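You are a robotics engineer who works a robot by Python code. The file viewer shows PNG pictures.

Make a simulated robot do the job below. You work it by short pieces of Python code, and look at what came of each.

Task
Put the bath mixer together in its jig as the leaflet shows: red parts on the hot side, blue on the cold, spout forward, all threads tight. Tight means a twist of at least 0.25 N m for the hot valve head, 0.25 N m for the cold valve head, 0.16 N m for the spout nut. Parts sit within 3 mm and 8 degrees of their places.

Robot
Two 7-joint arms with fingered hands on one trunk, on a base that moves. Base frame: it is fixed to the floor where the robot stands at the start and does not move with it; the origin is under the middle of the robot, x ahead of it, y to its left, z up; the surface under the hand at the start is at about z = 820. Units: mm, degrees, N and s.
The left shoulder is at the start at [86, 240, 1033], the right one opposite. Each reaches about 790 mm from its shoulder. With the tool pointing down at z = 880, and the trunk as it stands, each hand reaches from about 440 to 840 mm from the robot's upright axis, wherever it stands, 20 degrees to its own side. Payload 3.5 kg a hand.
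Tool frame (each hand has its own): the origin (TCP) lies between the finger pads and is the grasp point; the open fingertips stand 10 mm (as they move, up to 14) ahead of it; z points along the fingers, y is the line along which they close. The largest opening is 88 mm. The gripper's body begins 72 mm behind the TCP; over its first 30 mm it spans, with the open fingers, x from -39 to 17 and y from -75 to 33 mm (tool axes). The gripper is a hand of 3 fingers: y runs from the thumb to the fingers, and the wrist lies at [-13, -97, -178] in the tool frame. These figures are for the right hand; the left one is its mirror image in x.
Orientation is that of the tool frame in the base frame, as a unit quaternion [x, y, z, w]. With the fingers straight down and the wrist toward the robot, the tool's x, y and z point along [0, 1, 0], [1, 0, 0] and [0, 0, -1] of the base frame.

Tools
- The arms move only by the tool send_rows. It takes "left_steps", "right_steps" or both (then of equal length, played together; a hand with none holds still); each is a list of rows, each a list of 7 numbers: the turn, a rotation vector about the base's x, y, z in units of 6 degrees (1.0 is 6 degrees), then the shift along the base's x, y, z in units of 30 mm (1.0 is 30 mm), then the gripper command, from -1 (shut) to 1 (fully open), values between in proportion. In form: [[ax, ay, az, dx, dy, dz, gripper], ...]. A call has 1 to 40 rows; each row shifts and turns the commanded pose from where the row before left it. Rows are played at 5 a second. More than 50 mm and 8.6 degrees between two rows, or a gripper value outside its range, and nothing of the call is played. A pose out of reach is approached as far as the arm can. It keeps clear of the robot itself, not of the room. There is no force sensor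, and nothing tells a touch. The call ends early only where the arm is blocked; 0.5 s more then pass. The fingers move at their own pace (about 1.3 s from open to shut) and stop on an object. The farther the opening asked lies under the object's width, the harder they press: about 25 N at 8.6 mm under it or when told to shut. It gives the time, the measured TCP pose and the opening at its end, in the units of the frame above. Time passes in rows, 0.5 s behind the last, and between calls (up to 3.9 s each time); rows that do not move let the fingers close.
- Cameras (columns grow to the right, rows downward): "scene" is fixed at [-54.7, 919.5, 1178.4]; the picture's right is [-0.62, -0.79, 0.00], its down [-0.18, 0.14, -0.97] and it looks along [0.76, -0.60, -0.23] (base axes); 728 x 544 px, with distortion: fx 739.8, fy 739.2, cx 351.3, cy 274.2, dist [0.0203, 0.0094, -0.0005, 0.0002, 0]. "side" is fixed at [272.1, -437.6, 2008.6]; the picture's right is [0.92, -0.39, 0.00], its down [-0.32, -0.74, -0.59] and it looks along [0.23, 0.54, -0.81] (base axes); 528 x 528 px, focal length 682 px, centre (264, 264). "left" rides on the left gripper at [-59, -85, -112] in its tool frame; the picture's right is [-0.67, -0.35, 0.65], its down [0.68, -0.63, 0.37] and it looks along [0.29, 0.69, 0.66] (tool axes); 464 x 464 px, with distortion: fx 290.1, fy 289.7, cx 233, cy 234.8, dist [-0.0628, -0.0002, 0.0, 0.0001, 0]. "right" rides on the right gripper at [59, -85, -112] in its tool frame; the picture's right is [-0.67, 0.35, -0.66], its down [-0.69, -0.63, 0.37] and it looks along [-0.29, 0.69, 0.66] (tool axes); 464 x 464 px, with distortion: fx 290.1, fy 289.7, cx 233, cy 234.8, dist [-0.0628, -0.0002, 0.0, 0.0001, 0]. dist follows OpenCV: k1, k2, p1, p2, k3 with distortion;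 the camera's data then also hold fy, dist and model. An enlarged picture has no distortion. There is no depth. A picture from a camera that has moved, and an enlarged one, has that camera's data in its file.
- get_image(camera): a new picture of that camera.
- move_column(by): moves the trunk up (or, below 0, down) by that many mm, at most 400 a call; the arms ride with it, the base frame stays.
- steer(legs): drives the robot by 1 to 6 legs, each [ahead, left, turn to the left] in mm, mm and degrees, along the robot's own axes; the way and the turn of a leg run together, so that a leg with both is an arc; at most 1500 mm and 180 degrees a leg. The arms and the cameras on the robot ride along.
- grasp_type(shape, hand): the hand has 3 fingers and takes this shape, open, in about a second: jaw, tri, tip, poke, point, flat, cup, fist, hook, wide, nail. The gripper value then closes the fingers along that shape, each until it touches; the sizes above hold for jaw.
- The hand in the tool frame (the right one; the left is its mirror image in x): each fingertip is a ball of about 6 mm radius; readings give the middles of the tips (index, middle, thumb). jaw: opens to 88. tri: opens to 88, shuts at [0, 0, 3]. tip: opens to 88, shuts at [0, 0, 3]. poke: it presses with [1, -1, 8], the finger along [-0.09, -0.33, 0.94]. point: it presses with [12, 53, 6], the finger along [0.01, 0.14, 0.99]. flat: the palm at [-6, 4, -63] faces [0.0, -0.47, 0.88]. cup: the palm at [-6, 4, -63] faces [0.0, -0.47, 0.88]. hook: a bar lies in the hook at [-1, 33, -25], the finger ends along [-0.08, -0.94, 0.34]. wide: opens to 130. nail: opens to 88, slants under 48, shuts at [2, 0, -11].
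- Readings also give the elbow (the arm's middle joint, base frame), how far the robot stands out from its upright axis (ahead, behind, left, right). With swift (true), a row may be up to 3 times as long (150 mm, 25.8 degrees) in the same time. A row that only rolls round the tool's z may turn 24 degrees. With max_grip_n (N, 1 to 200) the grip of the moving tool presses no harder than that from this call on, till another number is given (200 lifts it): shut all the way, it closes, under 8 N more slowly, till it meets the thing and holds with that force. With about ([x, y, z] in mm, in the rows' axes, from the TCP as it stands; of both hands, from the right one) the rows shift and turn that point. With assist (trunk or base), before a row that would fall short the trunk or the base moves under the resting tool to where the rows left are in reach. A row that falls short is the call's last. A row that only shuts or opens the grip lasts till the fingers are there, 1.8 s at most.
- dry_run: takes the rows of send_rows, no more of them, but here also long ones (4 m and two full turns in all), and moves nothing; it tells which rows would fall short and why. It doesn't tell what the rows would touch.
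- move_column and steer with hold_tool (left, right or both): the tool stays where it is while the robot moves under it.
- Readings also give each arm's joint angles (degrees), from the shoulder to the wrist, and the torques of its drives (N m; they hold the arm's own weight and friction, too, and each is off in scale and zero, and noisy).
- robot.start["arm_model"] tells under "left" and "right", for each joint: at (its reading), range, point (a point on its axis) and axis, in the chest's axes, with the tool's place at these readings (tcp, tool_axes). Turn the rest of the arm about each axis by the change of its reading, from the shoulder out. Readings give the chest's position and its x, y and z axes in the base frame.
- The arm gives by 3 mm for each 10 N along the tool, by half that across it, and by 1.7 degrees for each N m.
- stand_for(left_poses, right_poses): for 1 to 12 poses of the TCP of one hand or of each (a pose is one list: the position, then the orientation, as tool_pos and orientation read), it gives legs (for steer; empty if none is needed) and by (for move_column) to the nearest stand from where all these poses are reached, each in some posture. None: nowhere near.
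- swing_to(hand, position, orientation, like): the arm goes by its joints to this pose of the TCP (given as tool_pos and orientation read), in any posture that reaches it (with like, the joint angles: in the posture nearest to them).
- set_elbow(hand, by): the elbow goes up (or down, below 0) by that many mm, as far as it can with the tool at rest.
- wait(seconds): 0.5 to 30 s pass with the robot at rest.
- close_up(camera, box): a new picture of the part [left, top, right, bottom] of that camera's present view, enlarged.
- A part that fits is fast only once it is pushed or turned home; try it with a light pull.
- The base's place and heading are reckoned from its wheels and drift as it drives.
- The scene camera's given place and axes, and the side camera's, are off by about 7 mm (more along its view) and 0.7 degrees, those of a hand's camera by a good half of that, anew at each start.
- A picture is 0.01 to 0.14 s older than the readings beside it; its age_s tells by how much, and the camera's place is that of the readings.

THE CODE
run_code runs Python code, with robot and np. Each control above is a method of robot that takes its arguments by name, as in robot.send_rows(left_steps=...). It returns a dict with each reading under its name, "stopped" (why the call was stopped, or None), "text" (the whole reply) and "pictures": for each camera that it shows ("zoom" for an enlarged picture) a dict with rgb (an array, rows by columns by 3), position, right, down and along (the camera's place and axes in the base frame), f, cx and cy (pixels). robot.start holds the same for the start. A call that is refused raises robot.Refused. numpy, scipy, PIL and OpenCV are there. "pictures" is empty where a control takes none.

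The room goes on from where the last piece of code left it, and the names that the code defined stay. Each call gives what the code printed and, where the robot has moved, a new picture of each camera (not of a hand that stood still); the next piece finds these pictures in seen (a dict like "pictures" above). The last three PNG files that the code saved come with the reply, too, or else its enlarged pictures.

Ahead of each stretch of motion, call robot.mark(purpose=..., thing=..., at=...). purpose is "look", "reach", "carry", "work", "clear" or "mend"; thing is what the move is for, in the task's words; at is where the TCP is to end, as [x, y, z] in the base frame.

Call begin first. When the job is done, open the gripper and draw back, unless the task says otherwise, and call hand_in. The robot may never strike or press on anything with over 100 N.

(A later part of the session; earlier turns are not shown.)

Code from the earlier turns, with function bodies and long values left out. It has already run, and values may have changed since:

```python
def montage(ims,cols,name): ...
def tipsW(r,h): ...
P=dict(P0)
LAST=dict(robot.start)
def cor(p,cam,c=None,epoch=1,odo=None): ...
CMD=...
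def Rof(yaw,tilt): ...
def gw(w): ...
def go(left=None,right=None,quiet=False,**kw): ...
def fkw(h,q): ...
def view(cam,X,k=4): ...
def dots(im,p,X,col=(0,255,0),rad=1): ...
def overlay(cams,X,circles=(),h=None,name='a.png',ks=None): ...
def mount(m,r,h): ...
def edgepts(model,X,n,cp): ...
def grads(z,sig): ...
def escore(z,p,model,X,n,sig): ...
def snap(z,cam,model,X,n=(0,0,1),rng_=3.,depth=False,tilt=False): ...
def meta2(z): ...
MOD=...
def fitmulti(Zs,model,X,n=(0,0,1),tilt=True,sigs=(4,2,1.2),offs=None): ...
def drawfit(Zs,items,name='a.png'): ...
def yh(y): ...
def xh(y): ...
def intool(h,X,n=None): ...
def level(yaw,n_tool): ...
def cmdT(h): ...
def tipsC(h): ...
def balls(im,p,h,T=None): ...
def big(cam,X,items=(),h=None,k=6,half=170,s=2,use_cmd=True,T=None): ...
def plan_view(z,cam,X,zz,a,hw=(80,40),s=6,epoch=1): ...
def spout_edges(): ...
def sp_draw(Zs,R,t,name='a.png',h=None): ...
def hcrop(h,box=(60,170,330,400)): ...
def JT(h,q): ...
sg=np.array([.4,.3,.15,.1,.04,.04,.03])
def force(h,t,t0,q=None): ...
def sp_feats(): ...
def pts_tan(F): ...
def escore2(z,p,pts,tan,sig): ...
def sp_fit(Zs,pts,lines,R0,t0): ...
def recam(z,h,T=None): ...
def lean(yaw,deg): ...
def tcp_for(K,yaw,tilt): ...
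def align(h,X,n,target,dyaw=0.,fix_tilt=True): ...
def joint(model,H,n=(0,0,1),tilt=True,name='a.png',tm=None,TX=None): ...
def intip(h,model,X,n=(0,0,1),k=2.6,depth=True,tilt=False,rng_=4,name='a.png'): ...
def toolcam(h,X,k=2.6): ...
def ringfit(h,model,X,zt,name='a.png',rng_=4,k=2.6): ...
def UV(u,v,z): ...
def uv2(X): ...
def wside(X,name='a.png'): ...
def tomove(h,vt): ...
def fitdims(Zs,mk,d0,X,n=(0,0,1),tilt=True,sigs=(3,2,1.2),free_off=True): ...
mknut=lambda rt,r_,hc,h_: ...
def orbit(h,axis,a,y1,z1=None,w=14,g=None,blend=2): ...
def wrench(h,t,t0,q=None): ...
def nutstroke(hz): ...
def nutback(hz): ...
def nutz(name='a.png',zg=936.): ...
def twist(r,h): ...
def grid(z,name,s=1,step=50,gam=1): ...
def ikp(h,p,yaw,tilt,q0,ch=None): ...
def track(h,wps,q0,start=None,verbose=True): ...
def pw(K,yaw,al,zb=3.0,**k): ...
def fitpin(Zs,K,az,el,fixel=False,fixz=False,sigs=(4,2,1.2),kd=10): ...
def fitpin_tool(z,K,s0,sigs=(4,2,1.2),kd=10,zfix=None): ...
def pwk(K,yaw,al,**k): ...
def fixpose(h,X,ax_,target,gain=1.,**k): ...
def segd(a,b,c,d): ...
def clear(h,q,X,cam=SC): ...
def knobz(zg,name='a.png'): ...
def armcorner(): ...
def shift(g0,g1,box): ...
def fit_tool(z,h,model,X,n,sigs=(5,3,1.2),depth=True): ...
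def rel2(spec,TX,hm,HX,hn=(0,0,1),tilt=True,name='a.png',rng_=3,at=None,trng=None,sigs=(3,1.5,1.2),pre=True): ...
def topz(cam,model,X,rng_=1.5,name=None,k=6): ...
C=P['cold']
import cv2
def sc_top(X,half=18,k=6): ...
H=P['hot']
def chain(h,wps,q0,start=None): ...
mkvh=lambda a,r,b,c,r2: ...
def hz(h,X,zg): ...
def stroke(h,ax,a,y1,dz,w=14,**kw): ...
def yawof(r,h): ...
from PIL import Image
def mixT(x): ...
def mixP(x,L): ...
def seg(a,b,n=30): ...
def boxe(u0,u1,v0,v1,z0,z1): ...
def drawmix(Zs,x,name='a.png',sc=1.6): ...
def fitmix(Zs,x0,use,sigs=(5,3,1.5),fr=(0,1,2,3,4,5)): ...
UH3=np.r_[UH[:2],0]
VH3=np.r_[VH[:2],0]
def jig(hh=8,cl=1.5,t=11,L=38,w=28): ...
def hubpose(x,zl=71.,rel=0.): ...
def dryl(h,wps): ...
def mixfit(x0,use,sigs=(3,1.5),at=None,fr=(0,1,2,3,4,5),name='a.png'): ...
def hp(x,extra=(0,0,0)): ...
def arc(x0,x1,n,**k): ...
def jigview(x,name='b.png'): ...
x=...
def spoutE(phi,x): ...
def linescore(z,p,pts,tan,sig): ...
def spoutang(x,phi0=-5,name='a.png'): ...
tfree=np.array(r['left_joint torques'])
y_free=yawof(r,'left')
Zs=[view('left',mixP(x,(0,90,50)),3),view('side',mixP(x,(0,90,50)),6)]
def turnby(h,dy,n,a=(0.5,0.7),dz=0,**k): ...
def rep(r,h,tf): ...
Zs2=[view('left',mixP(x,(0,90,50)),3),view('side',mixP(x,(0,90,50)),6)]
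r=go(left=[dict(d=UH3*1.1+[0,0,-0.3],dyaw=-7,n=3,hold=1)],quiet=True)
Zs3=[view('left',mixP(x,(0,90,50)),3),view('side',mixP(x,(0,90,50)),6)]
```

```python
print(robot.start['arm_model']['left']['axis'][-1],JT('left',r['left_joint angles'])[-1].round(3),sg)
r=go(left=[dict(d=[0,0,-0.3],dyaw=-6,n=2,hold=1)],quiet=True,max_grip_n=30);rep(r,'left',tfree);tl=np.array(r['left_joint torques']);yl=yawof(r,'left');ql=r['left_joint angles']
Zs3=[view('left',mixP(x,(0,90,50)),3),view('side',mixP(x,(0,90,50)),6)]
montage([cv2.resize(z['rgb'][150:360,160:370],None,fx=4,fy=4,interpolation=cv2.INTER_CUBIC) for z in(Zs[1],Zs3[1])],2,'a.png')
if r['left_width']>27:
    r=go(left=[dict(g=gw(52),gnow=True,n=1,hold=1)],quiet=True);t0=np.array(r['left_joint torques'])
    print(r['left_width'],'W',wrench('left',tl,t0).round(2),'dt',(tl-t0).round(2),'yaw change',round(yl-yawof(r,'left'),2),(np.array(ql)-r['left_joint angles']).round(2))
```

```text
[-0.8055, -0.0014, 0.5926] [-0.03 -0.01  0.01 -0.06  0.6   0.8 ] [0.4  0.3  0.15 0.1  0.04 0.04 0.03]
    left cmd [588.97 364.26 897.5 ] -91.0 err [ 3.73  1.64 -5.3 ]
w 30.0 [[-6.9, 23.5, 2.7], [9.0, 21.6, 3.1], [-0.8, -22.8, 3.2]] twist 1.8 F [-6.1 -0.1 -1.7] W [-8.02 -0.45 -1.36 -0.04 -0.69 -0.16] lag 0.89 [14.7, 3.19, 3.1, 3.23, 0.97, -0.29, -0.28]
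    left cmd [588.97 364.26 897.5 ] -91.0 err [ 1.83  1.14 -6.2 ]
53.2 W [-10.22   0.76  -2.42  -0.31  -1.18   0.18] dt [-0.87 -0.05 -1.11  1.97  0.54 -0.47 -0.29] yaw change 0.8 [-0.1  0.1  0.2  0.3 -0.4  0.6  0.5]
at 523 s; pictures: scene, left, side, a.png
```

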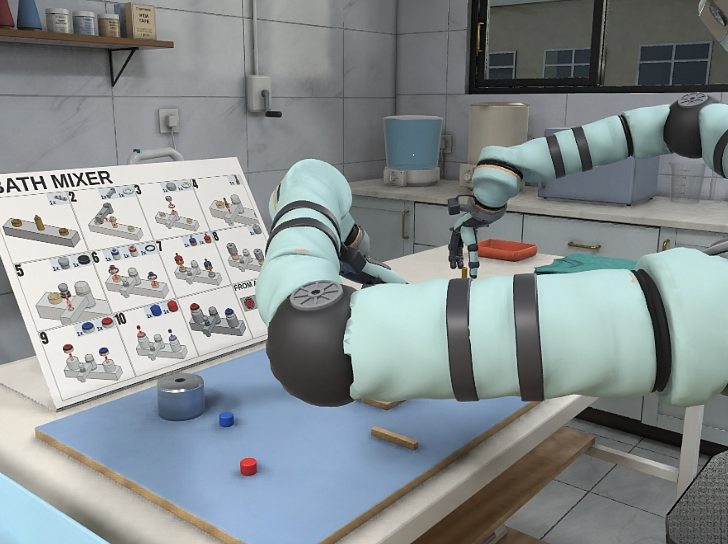

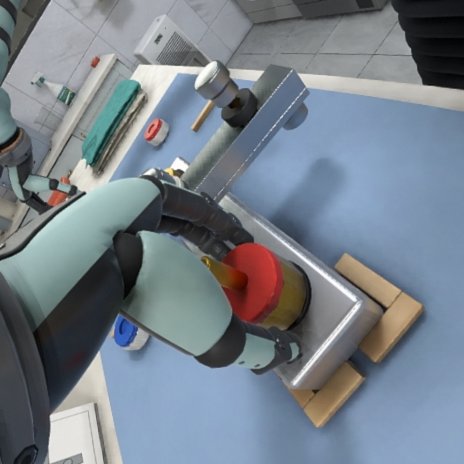

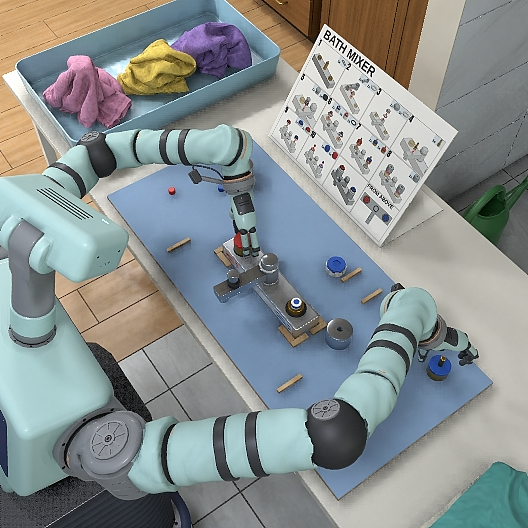

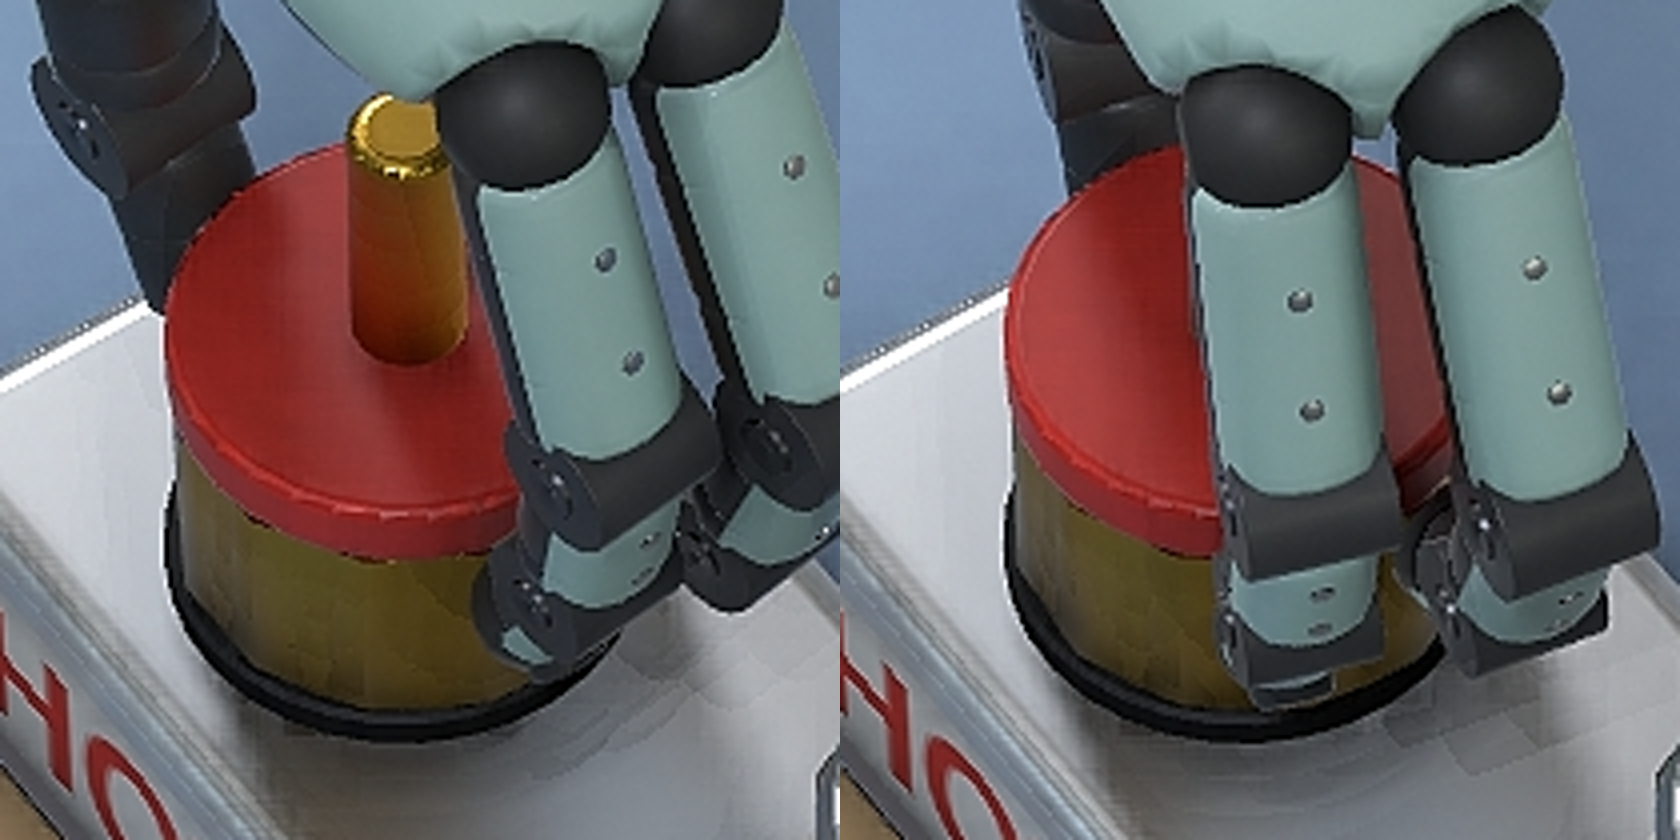

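```python
def tz4(h,t,t0,q=None):
    A=JT(h,q or LAST[h+'_joint angles']);d=np.array(t)-t0;return np.linalg.lstsq(A[:,[0,1,2,5]]/sg[:,None],d/sg,rcond=None)[0].round(2)
print(tz4('left',tl,t0))
robot.mark(purpose='mend',thing='spout',at=[float(v) for v in UV(-105,-11,900)])
EL3=np.array([2.8,1.4,-6.0])
W=[dict(d=[0,0,38],n=2,via=True),dict(p=UV(-25,80,962)-EL3,yaw=-86,via=True),dict(p=UV(-100,18,962)-EL3,yaw=-80,via=True),dict(p=UV(-105,5,935)-EL3,yaw=-80,via=True),dict(p=UV(-105,5,900)-EL3,v=20)]
dryl('left',W)
r=go(left=W);tf=np.array(r['left_joint torques']);print(uv2(np.array(r['left_tool_pos'])),[uv2(t) for t in tipsW(r,'left')])
print(spoutang(x))
```

```text
[-4.19 -0.7  -1.61 -0.52]
10 every row is in reach
t 525.5 stopped None
left [506.6, 261.7, 899.9] yaw -80.4 tilt [-0.11 -0.01] w 53.2 tri tips [[-8.0, 31.6, 4.4], [8.2, 32.4, 4.8], [-0.3, -32.4, 2.8]]
   q [87.3, 50.6, -53.2, 114.9, 118.8, -79.6, 11.0] tq [13.13, 2.41, 4.09, 0.76, 0.1, 0.24, 0.03] elb [371.8, 605.5, 1013.2]
    left cmd [503.02 257.31 906.  ] -80 err [ 3.58  4.39 -6.1 ]
[-103.6    7.8  899.9] [array([-113. ,  -23.5,  895.5]), array([-96.8, -25. , 895.1]), array([-102.5,   40.1,  897.1])]
[-4.88  1.15  1.1 ]
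at 525 s; pictures: scene, left, side, a.png
```

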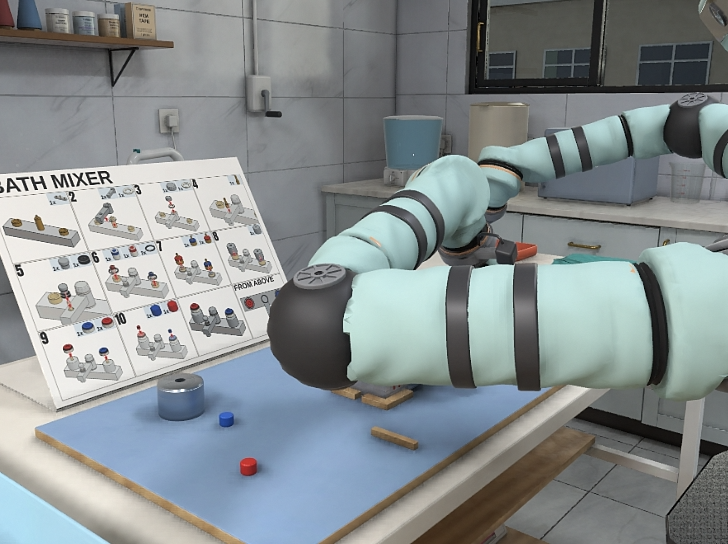

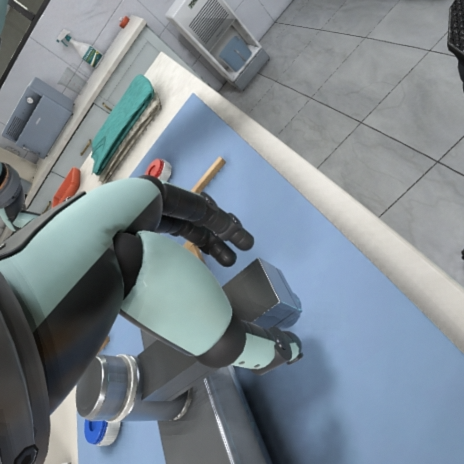

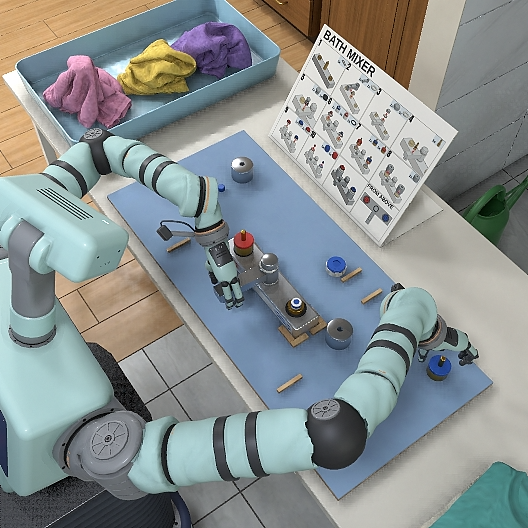

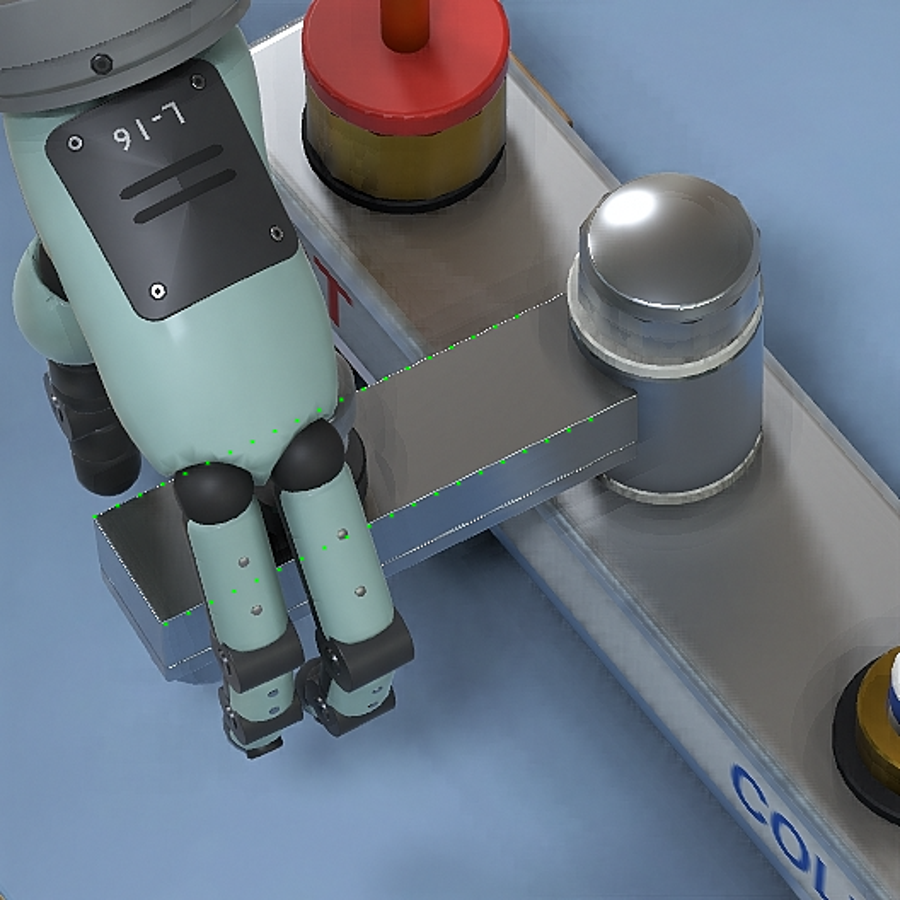

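```python
nut0=view('side',UV(0,0,925),6)
r=go(left=[dict(d=-VH3*15.5,n=4,hold=1)],quiet=True);print(force('left',r['left_joint torques'],tf).round(1),[uv2(t) for t in tipsW(r,'left')])
print(spoutang(x,-1.5))
```

```text
left cmd [506.26 242.15 906.  ] -80 err [ 2.14  2.75 -6.3 ]
[0.2 0.6 1.1] [array([-114.7,  -40.3,  895.3]), array([-98.6, -41.8, 894.9]), array([-103.6,   25.6,  896.8])]
[-1.34  0.82  1.15]
at 527 s; pictures: scene, left, side, a.png
```

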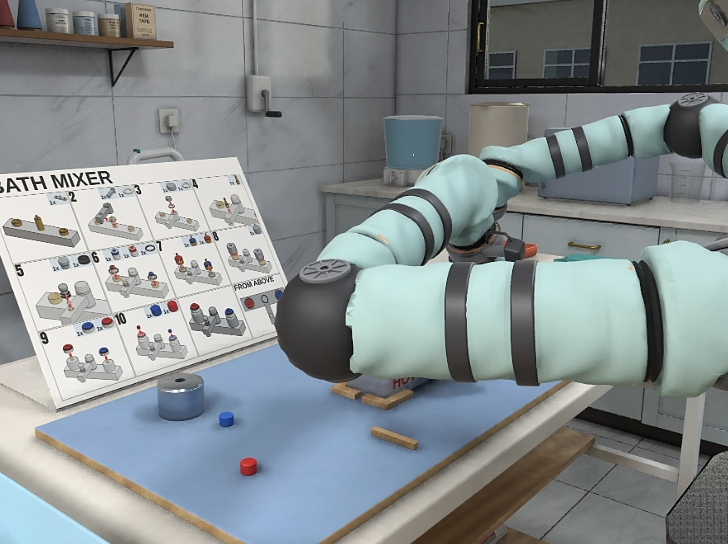

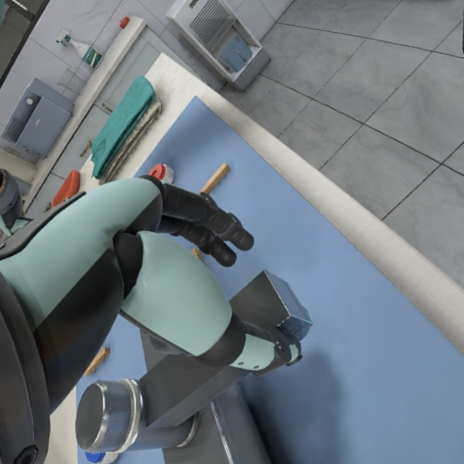

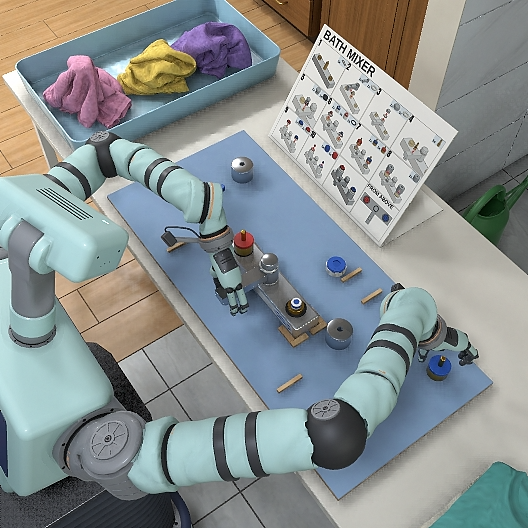

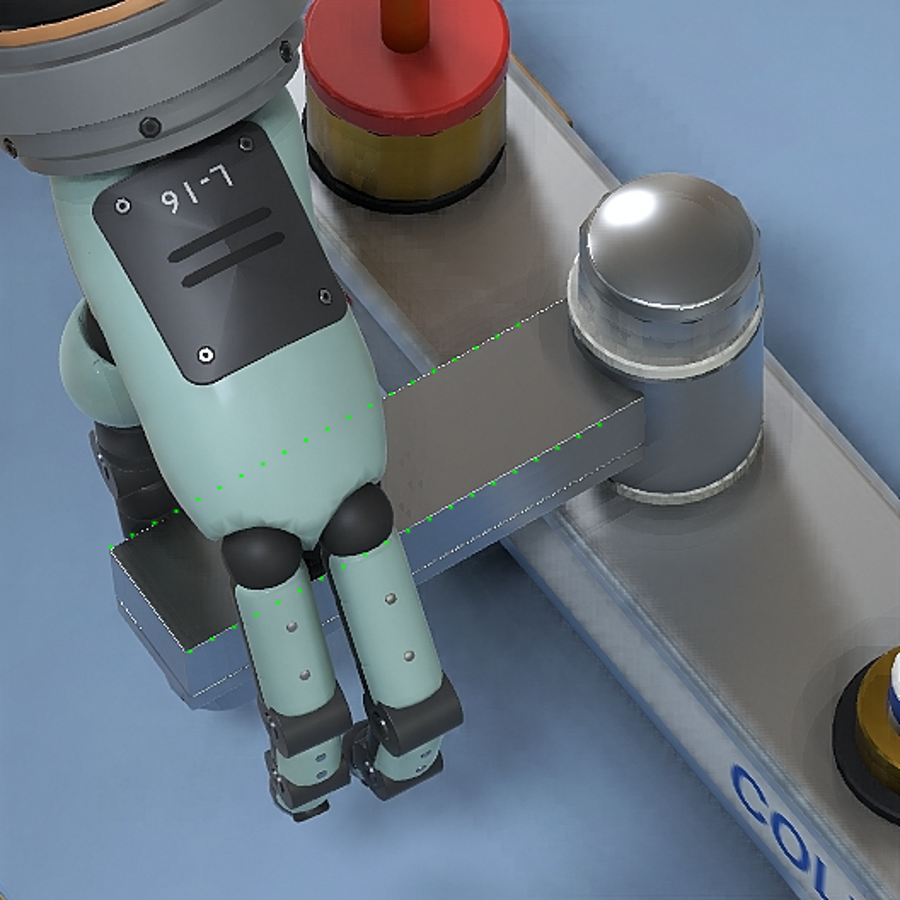

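```python
r=go(left=[dict(d=-VH3*2.3,n=2,hold=1)],quiet=True)
print(spoutang(x,0))
```

```text
left cmd [506.75 239.9  906.  ] -80 err [ 2.85  2.   -6.8 ]
[1.3  1.55 0.81]
at 528 s; pictures: scene, left, side, a.png
```

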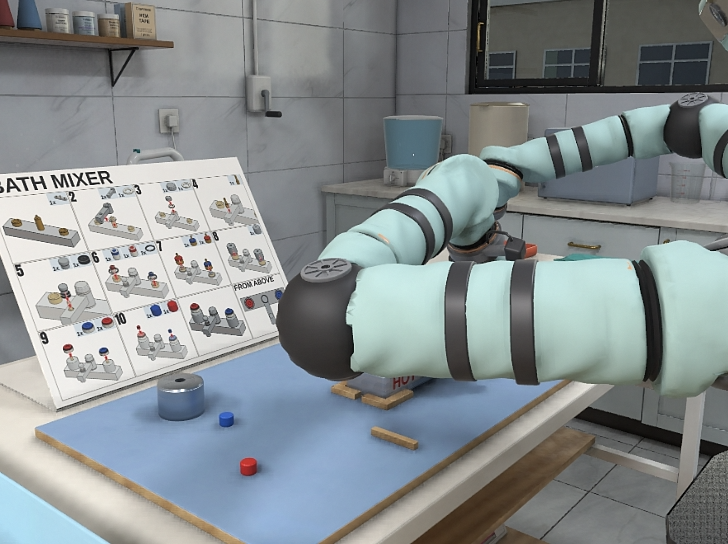

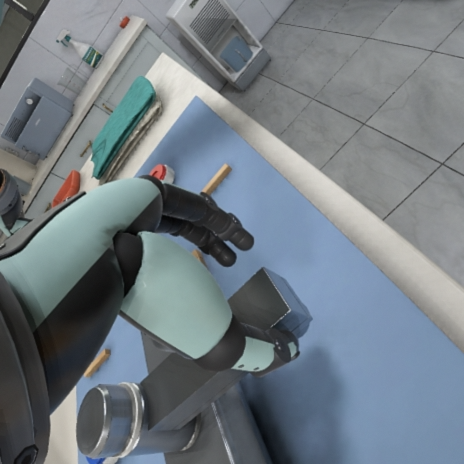

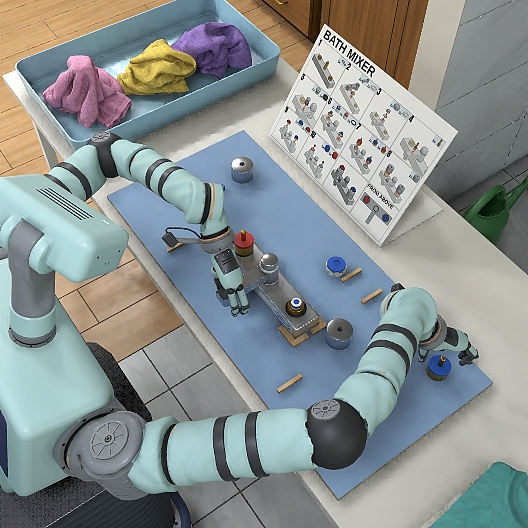

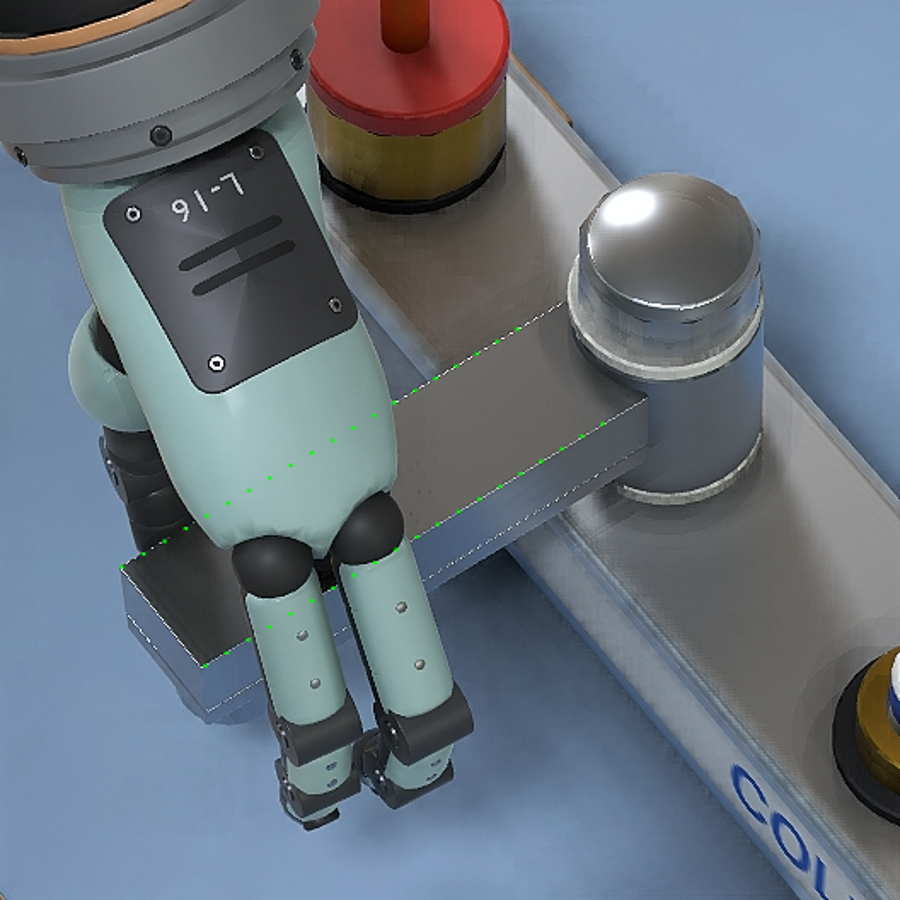

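```python
r=go(left=[dict(d=VH3*11.5,dyaw=2,n=2,g=gw(36)),dict(g=-1,gnow=True,n=1,hold=4)],quiet=True,max_grip_n=4);print(r['left_width'],r['left_fingertips'])
print(spoutang(x,0))
```

```text
left cmd [504.34 251.14 906.  ] -78 err [ 2.56  3.16 -6.1 ]
21.2 [[-7.1, 17.8, 3.9], [7.5, 16.5, 3.9], [0.0, -19.7, 3.4]]
[0.91 1.22 1.14]
at 530 s; pictures: scene, left, side, a.png
```

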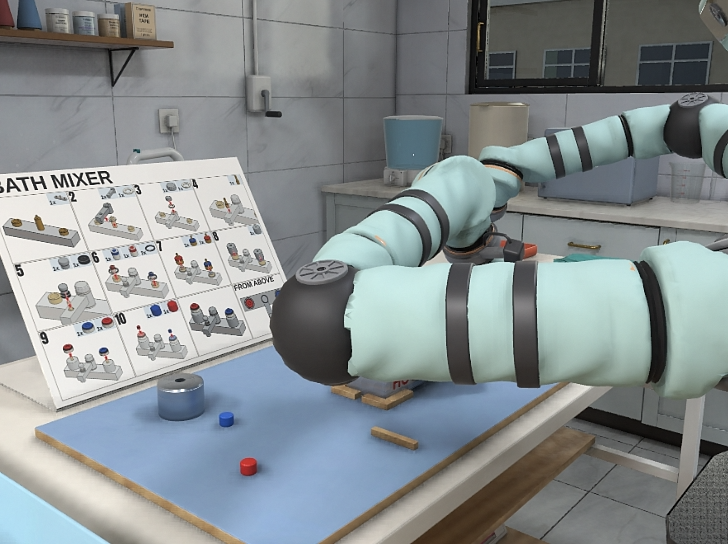

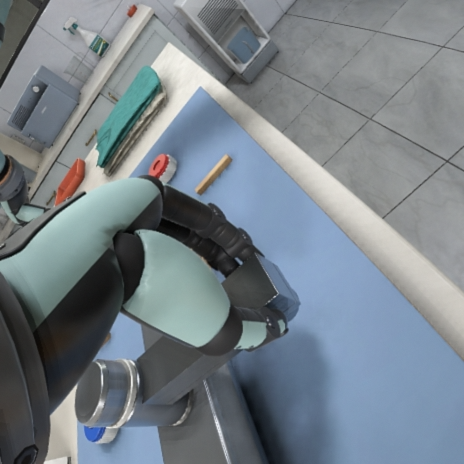

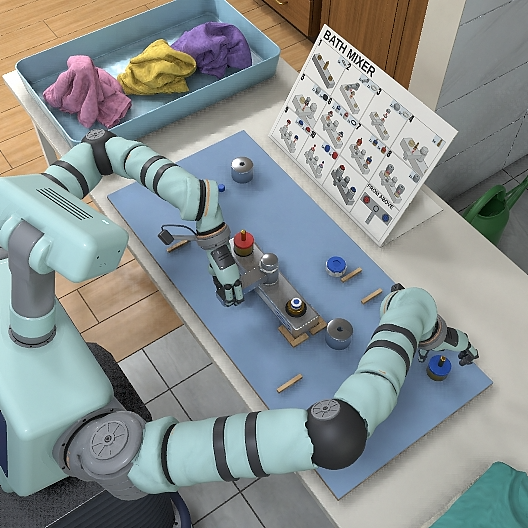

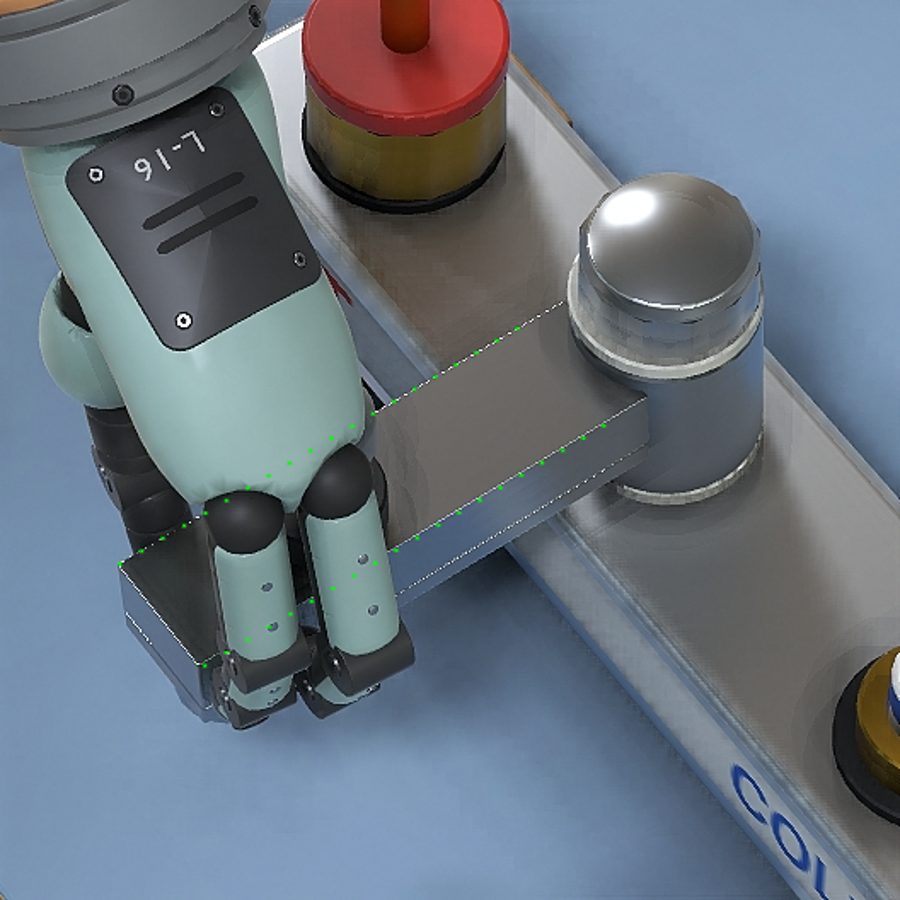

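```python
r=go(left=[dict(d=VH3*1.5,n=2,hold=1),dict(g=gw(50),n=2,hold=1)],quiet=True);print(r['left_width'])
print(spoutang(x,0))
```

```text
left cmd [504.02 252.61 906.  ] -78 err [ 3.08  2.69 -6.1 ]
48.4
[0.85 1.6  0.76]
at 532 s; pictures: scene, left, side, a.png
```

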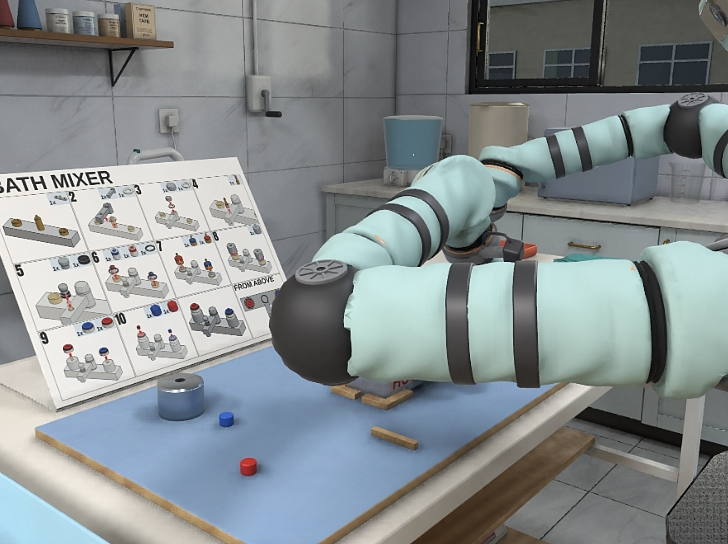

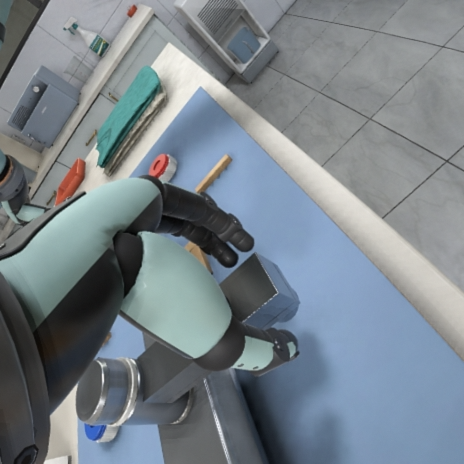

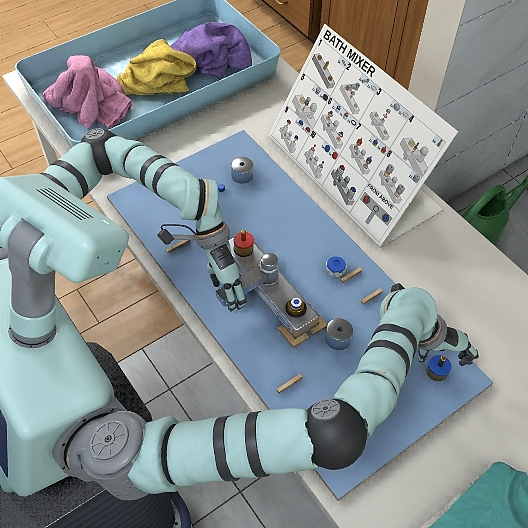

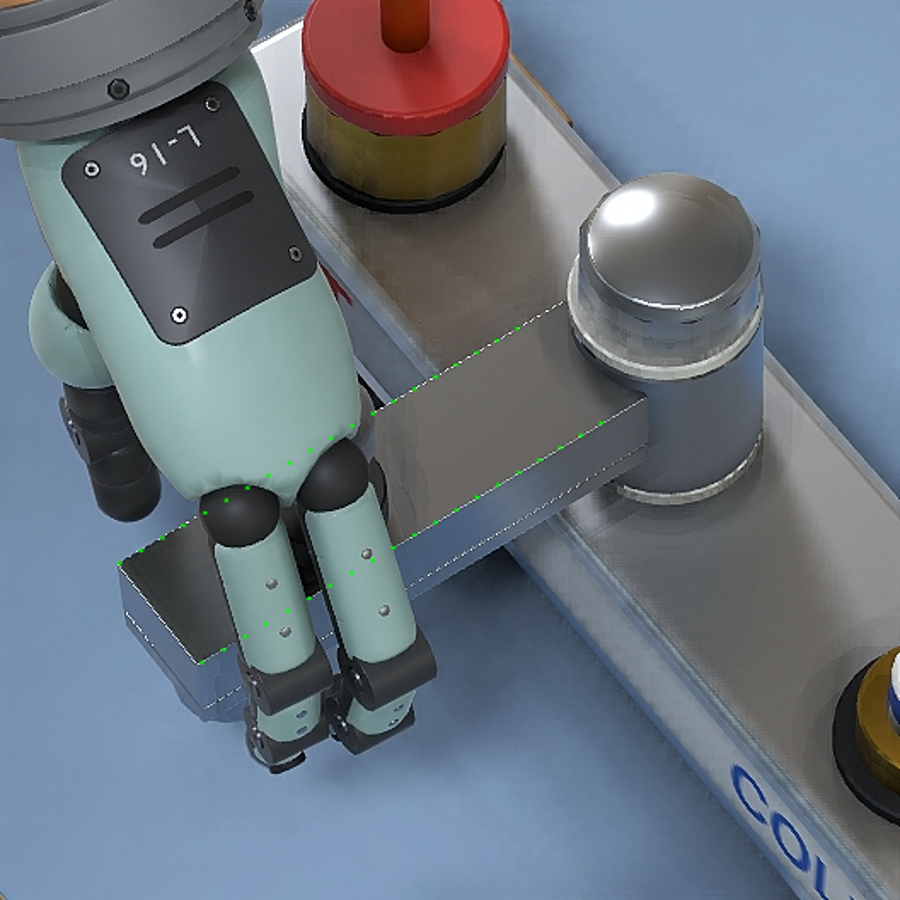

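```python
S=P['slvL']
robot.mark(purpose='reach',thing='blue valve head and chrome sleeve',at=[829,-25,854])
y=45;a=np.array([0.3,0.7]);tg=S[:2]-(a[0]*xh(y)+a[1]*yh(y))[:2]-EL3[:2]
Lw=[dict(d=[0,0,40],n=2,via=True),dict(p=[515,290,975],yaw=-66,via=True,g=gw(56)),dict(p=[660,560,960],yaw=25,via=True,g=gw(74)),dict(p=[*tg,925],yaw=y,via=True),dict(p=[*tg,898],v=20)]
dryl('left',Lw)
Rw=[dict(n=1,hold=9),dict(d=tomove('right',[1.0,-0.2,0])+[0,0,-31.5],n=2,g=gw(52)),dict(g=-1,gnow=True,n=1,hold=3)]
r=go(left=Lw,right=Rw,max_grip_n=12)
mks=lambda r,h,rh:[('c',0,rh,'all'),('c',-0.3,r-1,'far'),('s',-3,-h+1,r),('c',-h,r,'near')]
Zs={'scene':view('scene',S+[0,0,-18],6),'side':view('side',S+[0,0,-18],6),'left':recam(view('left',S+[0,0,-12],2.2),'left')}
Y,n,d=fitdims(Zs,mks,[26,37.8,6],S,tilt=False);print(Y.round(2),d.round(2));drawfit(Zs,[(mks(*d),Y,n)],'a.png')
```

```text
21 every row is in reach
t 537.3 stopped None
left [681.9, 590.7, 893.6] yaw 44.8 tilt [0.09 0.21] w 72.1 tri tips [[-8.9, 43.4, 2.6], [7.2, 42.4, 2.5], [-0.7, -44.1, 2.0]]
   q [96.4, 64.5, -71.4, 84.6, 88.1, -96.7, 106.7] tq [15.52, 3.74, 4.24, -0.58, -0.46, -0.07, 0.02] elb [335.2, 646.1, 1071.4]
right [828.3, -23.5, 853.2] yaw -24.7 tilt [ 0.12 -0.19] w 34.6 tri tips [[8.3, 21.4, 3.4], [-6.6, 23.7, 3.3], [0.1, -24.8, 3.1]]
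   q [114.4, 64.3, -110.4, 77.6, -125.4, 69.2, -114.9] tq [15.73, 2.22, 5.37, -1.52, -0.25, -0.3, 0.16] elb [507.0, -154.0, 1123.2]
    left cmd [677.49 588.25 898.  ] 45 err [ 4.41  2.45 -4.4 ]
    right cmd [829.24 -23.09 853.5 ] -25 err [-0.94 -0.41 -0.3 ]
[680.83 590.46 870.94] [25.58 37.99  5.91]
at 537 s; pictures: scene, right, left, side, a.png
```

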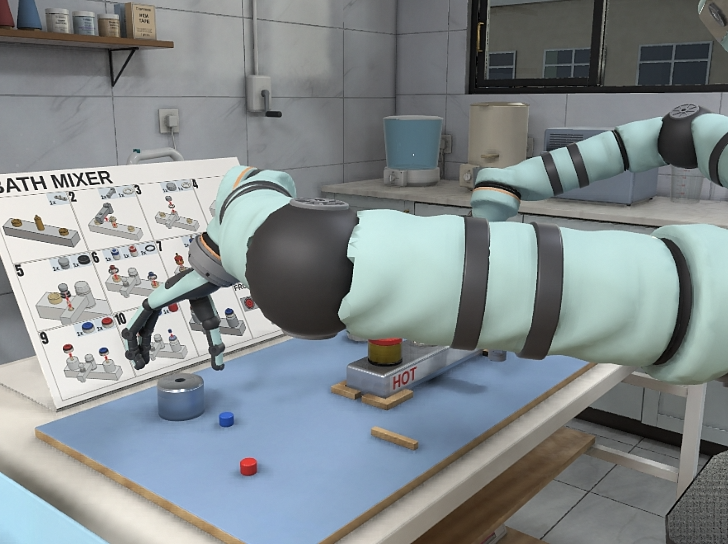

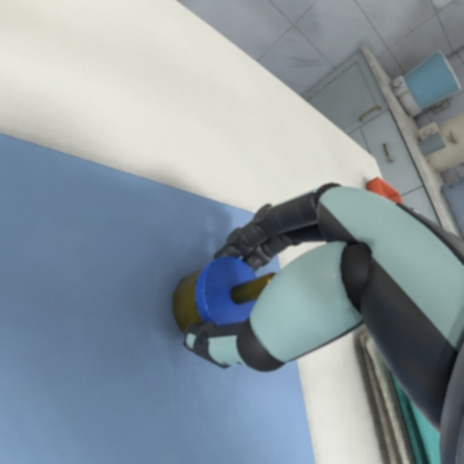

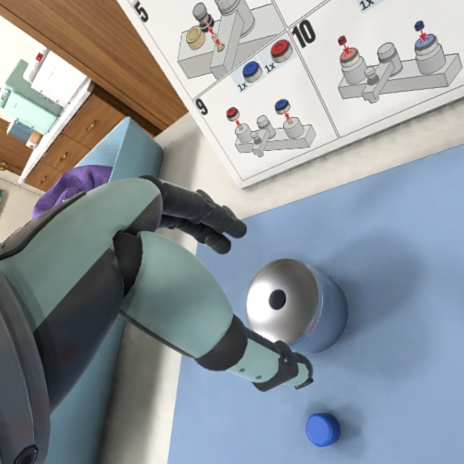

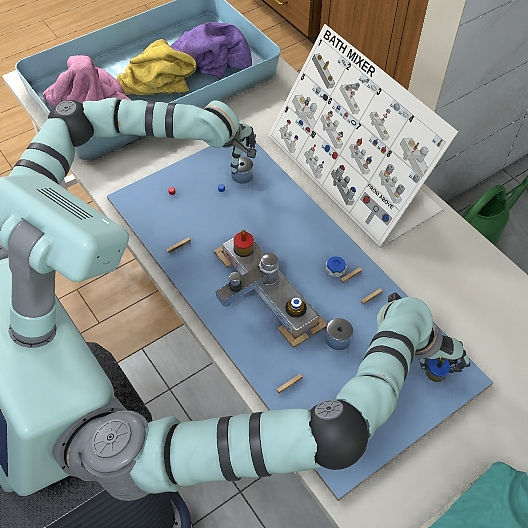

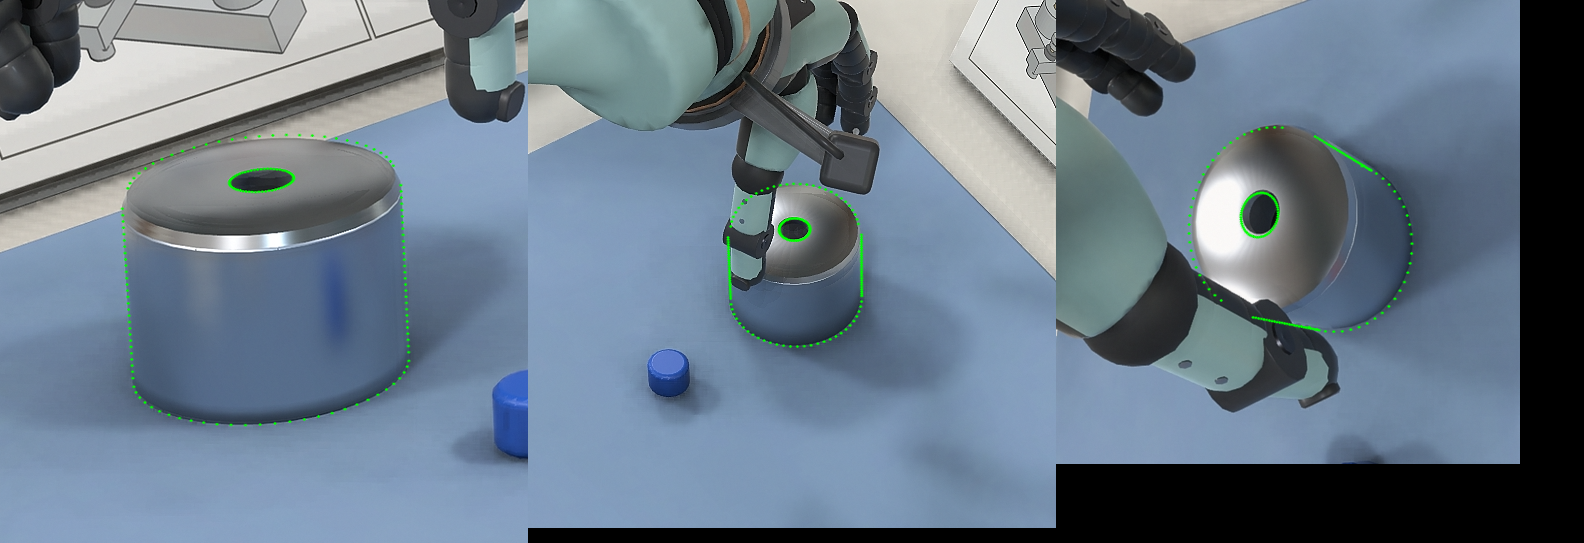

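```python
MOD['slv']=[('c',0,5.9,'all'),('c',-0.8,24,'far'),('c',-3.4,25.6,'near'),('s',-4,-36,25.6),('c',-37.6,25.4,'near')]
def onplane(cam,model,X,k=6,rng_=2.5,name=None):
    z=view(cam,X,k)
    if cam in('left','right'):z=recam(z,cam)
    Y,nn,(e1,e2,v)=snap(z,cam,model,X,rng_=rng_);Y2=Y-v*(Y[2]-X[2])/v[2]
    if name: im=z['rgb'].copy();pc=cor(meta2(z),cam);dots(im,pc,edgepts(model,Y,nn,pc['position'])[0][::2],rad=.6);Image.fromarray(im).save(name)
    return Y2
MOD['bosscart']=[('c',11,5.8,'all'),('c',10.4,9.4,'far'),('c',1.3,10,'near'),('c',8.4,10,'near'),('c',-0.7,15.8,'near'),('s',-2,-10,16),('c',-11.3,16.2,'near')]
c1=onplane('side',MOD['bosscart'],C,name='a.png');h1=onplane('side',MOD['vh'],H+[0,0,44.3],name='b.png');print(c1-C,h1-H,uv2(c1),uv2(h1))
print(spoutang(x,0,name='c.png'))
print(intip('left',MOD['slv'],S,name=None))
qR=r['right_joint angles'];SDc=np.array([272.1,-437.6,2008.6])
for y in[55,40,20,0,-20,-40,-60]:
    q,ok=chain('right',[dict(p=[760,60,940],yaw=-25),dict(p=C+[0,0,25],yaw=y)],qR);pts=fkw('right',q)[2]
    print(y,ok,q.round(),'elbow',pts[3].round(),'wrist',pts[5].round(),'side clear',round(clear('right',q,C+[0,0,10],cam=SDc)))
qL=r['left_joint angles']
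for p,y in [((545,480,1005),35),((560,470,1000),50),((600,470,990),60),((620,480,980),62),((580,440,990),55)]:
    q,ok=chain('left',[dict(p=[670,580,930]),dict(p=p,yaw=y)],qL);pts=fkw('left',q)[2]
    print(p,y,ok,'clear',round(clear('left',q,C+[0,0,45])),round(clear('left',q,C+[0,0,5])),'elbow',pts[3].round(),'wrist',pts[5].round(),'cam',(np.array(p)+Rof(y,np.zeros(3)).apply([-59,-85,-112])).round())
```

```text
[1.15 1.13 0.  ] [ 1.06  1.65 44.3 ] [  1.4 -89.1 883.6] [  1.4  91.2 927.9]
[0.64 1.18 0.64]
(array([-0.72, -1.54, 20.86]), array([ 0.,  0., -1.]), array([0.34, 0.48, 0.81]))
55 True [ 122.   67. -100.  113. -106.   47. -158.] elbow [ 495. -162. 1160.] wrist [ 583.  101. 1086.] side clear 10
40 True [ 125.   65. -102.  116. -120.   55. -135.] elbow [ 496. -151. 1169.] wrist [ 562.  116. 1086.] side clear 13
20 True [ 128.   61. -104.  117. -130.   70. -114.] elbow [ 500. -125. 1182.] wrist [ 542.  143. 1086.] side clear 27
0 True [ 131.   54. -105.  115. -132.   84.  -99.] elbow [ 504.  -90. 1193.] wrist [ 532.  175. 1086.] side clear 31
-20 True [ 133.   47. -107.  109. -130.   97.  -89.] elbow [ 505.  -54. 1198.] wrist [ 533.  209. 1086.] side clear 28
-40 True [ 133.   41. -107.  101. -125.  108.  -81.] elbow [ 505.  -22. 1197.] wrist [ 546.  240. 1086.] side clear 24
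-60 True [ 133.   36. -108.   91. -121.  118.  -75.] elbow [ 506.    5. 1190.] wrist [ 569.  265. 1086.] side clear 25
(545, 480, 1005) 35 True clear 52 68 elbow [ 284.  661. 1149.] wrist [ 458.  435. 1183.] cam [ 509.  383. 1117.]
(560, 470, 1000) 50 True clear 68 85 elbow [ 315.  633. 1165.] wrist [ 488.  404. 1178.] cam [ 551.  367. 1112.]
(600, 470, 990) 60 True clear 72 90 elbow [ 348.  605. 1163.] wrist [ 541.  392. 1168.] cam [ 609.  367. 1102.]
(620, 480, 980) 62 True clear 67 84 elbow [ 357.  601. 1153.] wrist [ 563.  400. 1158.] cam [ 632.  377. 1092.]
(580, 440, 990) 55 True clear 78 95 elbow [ 347.  602. 1171.] wrist [ 514.  368. 1168.] cam [ 580.  337. 1102.]
at 537 s; pictures: a.png, b.png, c.png
```

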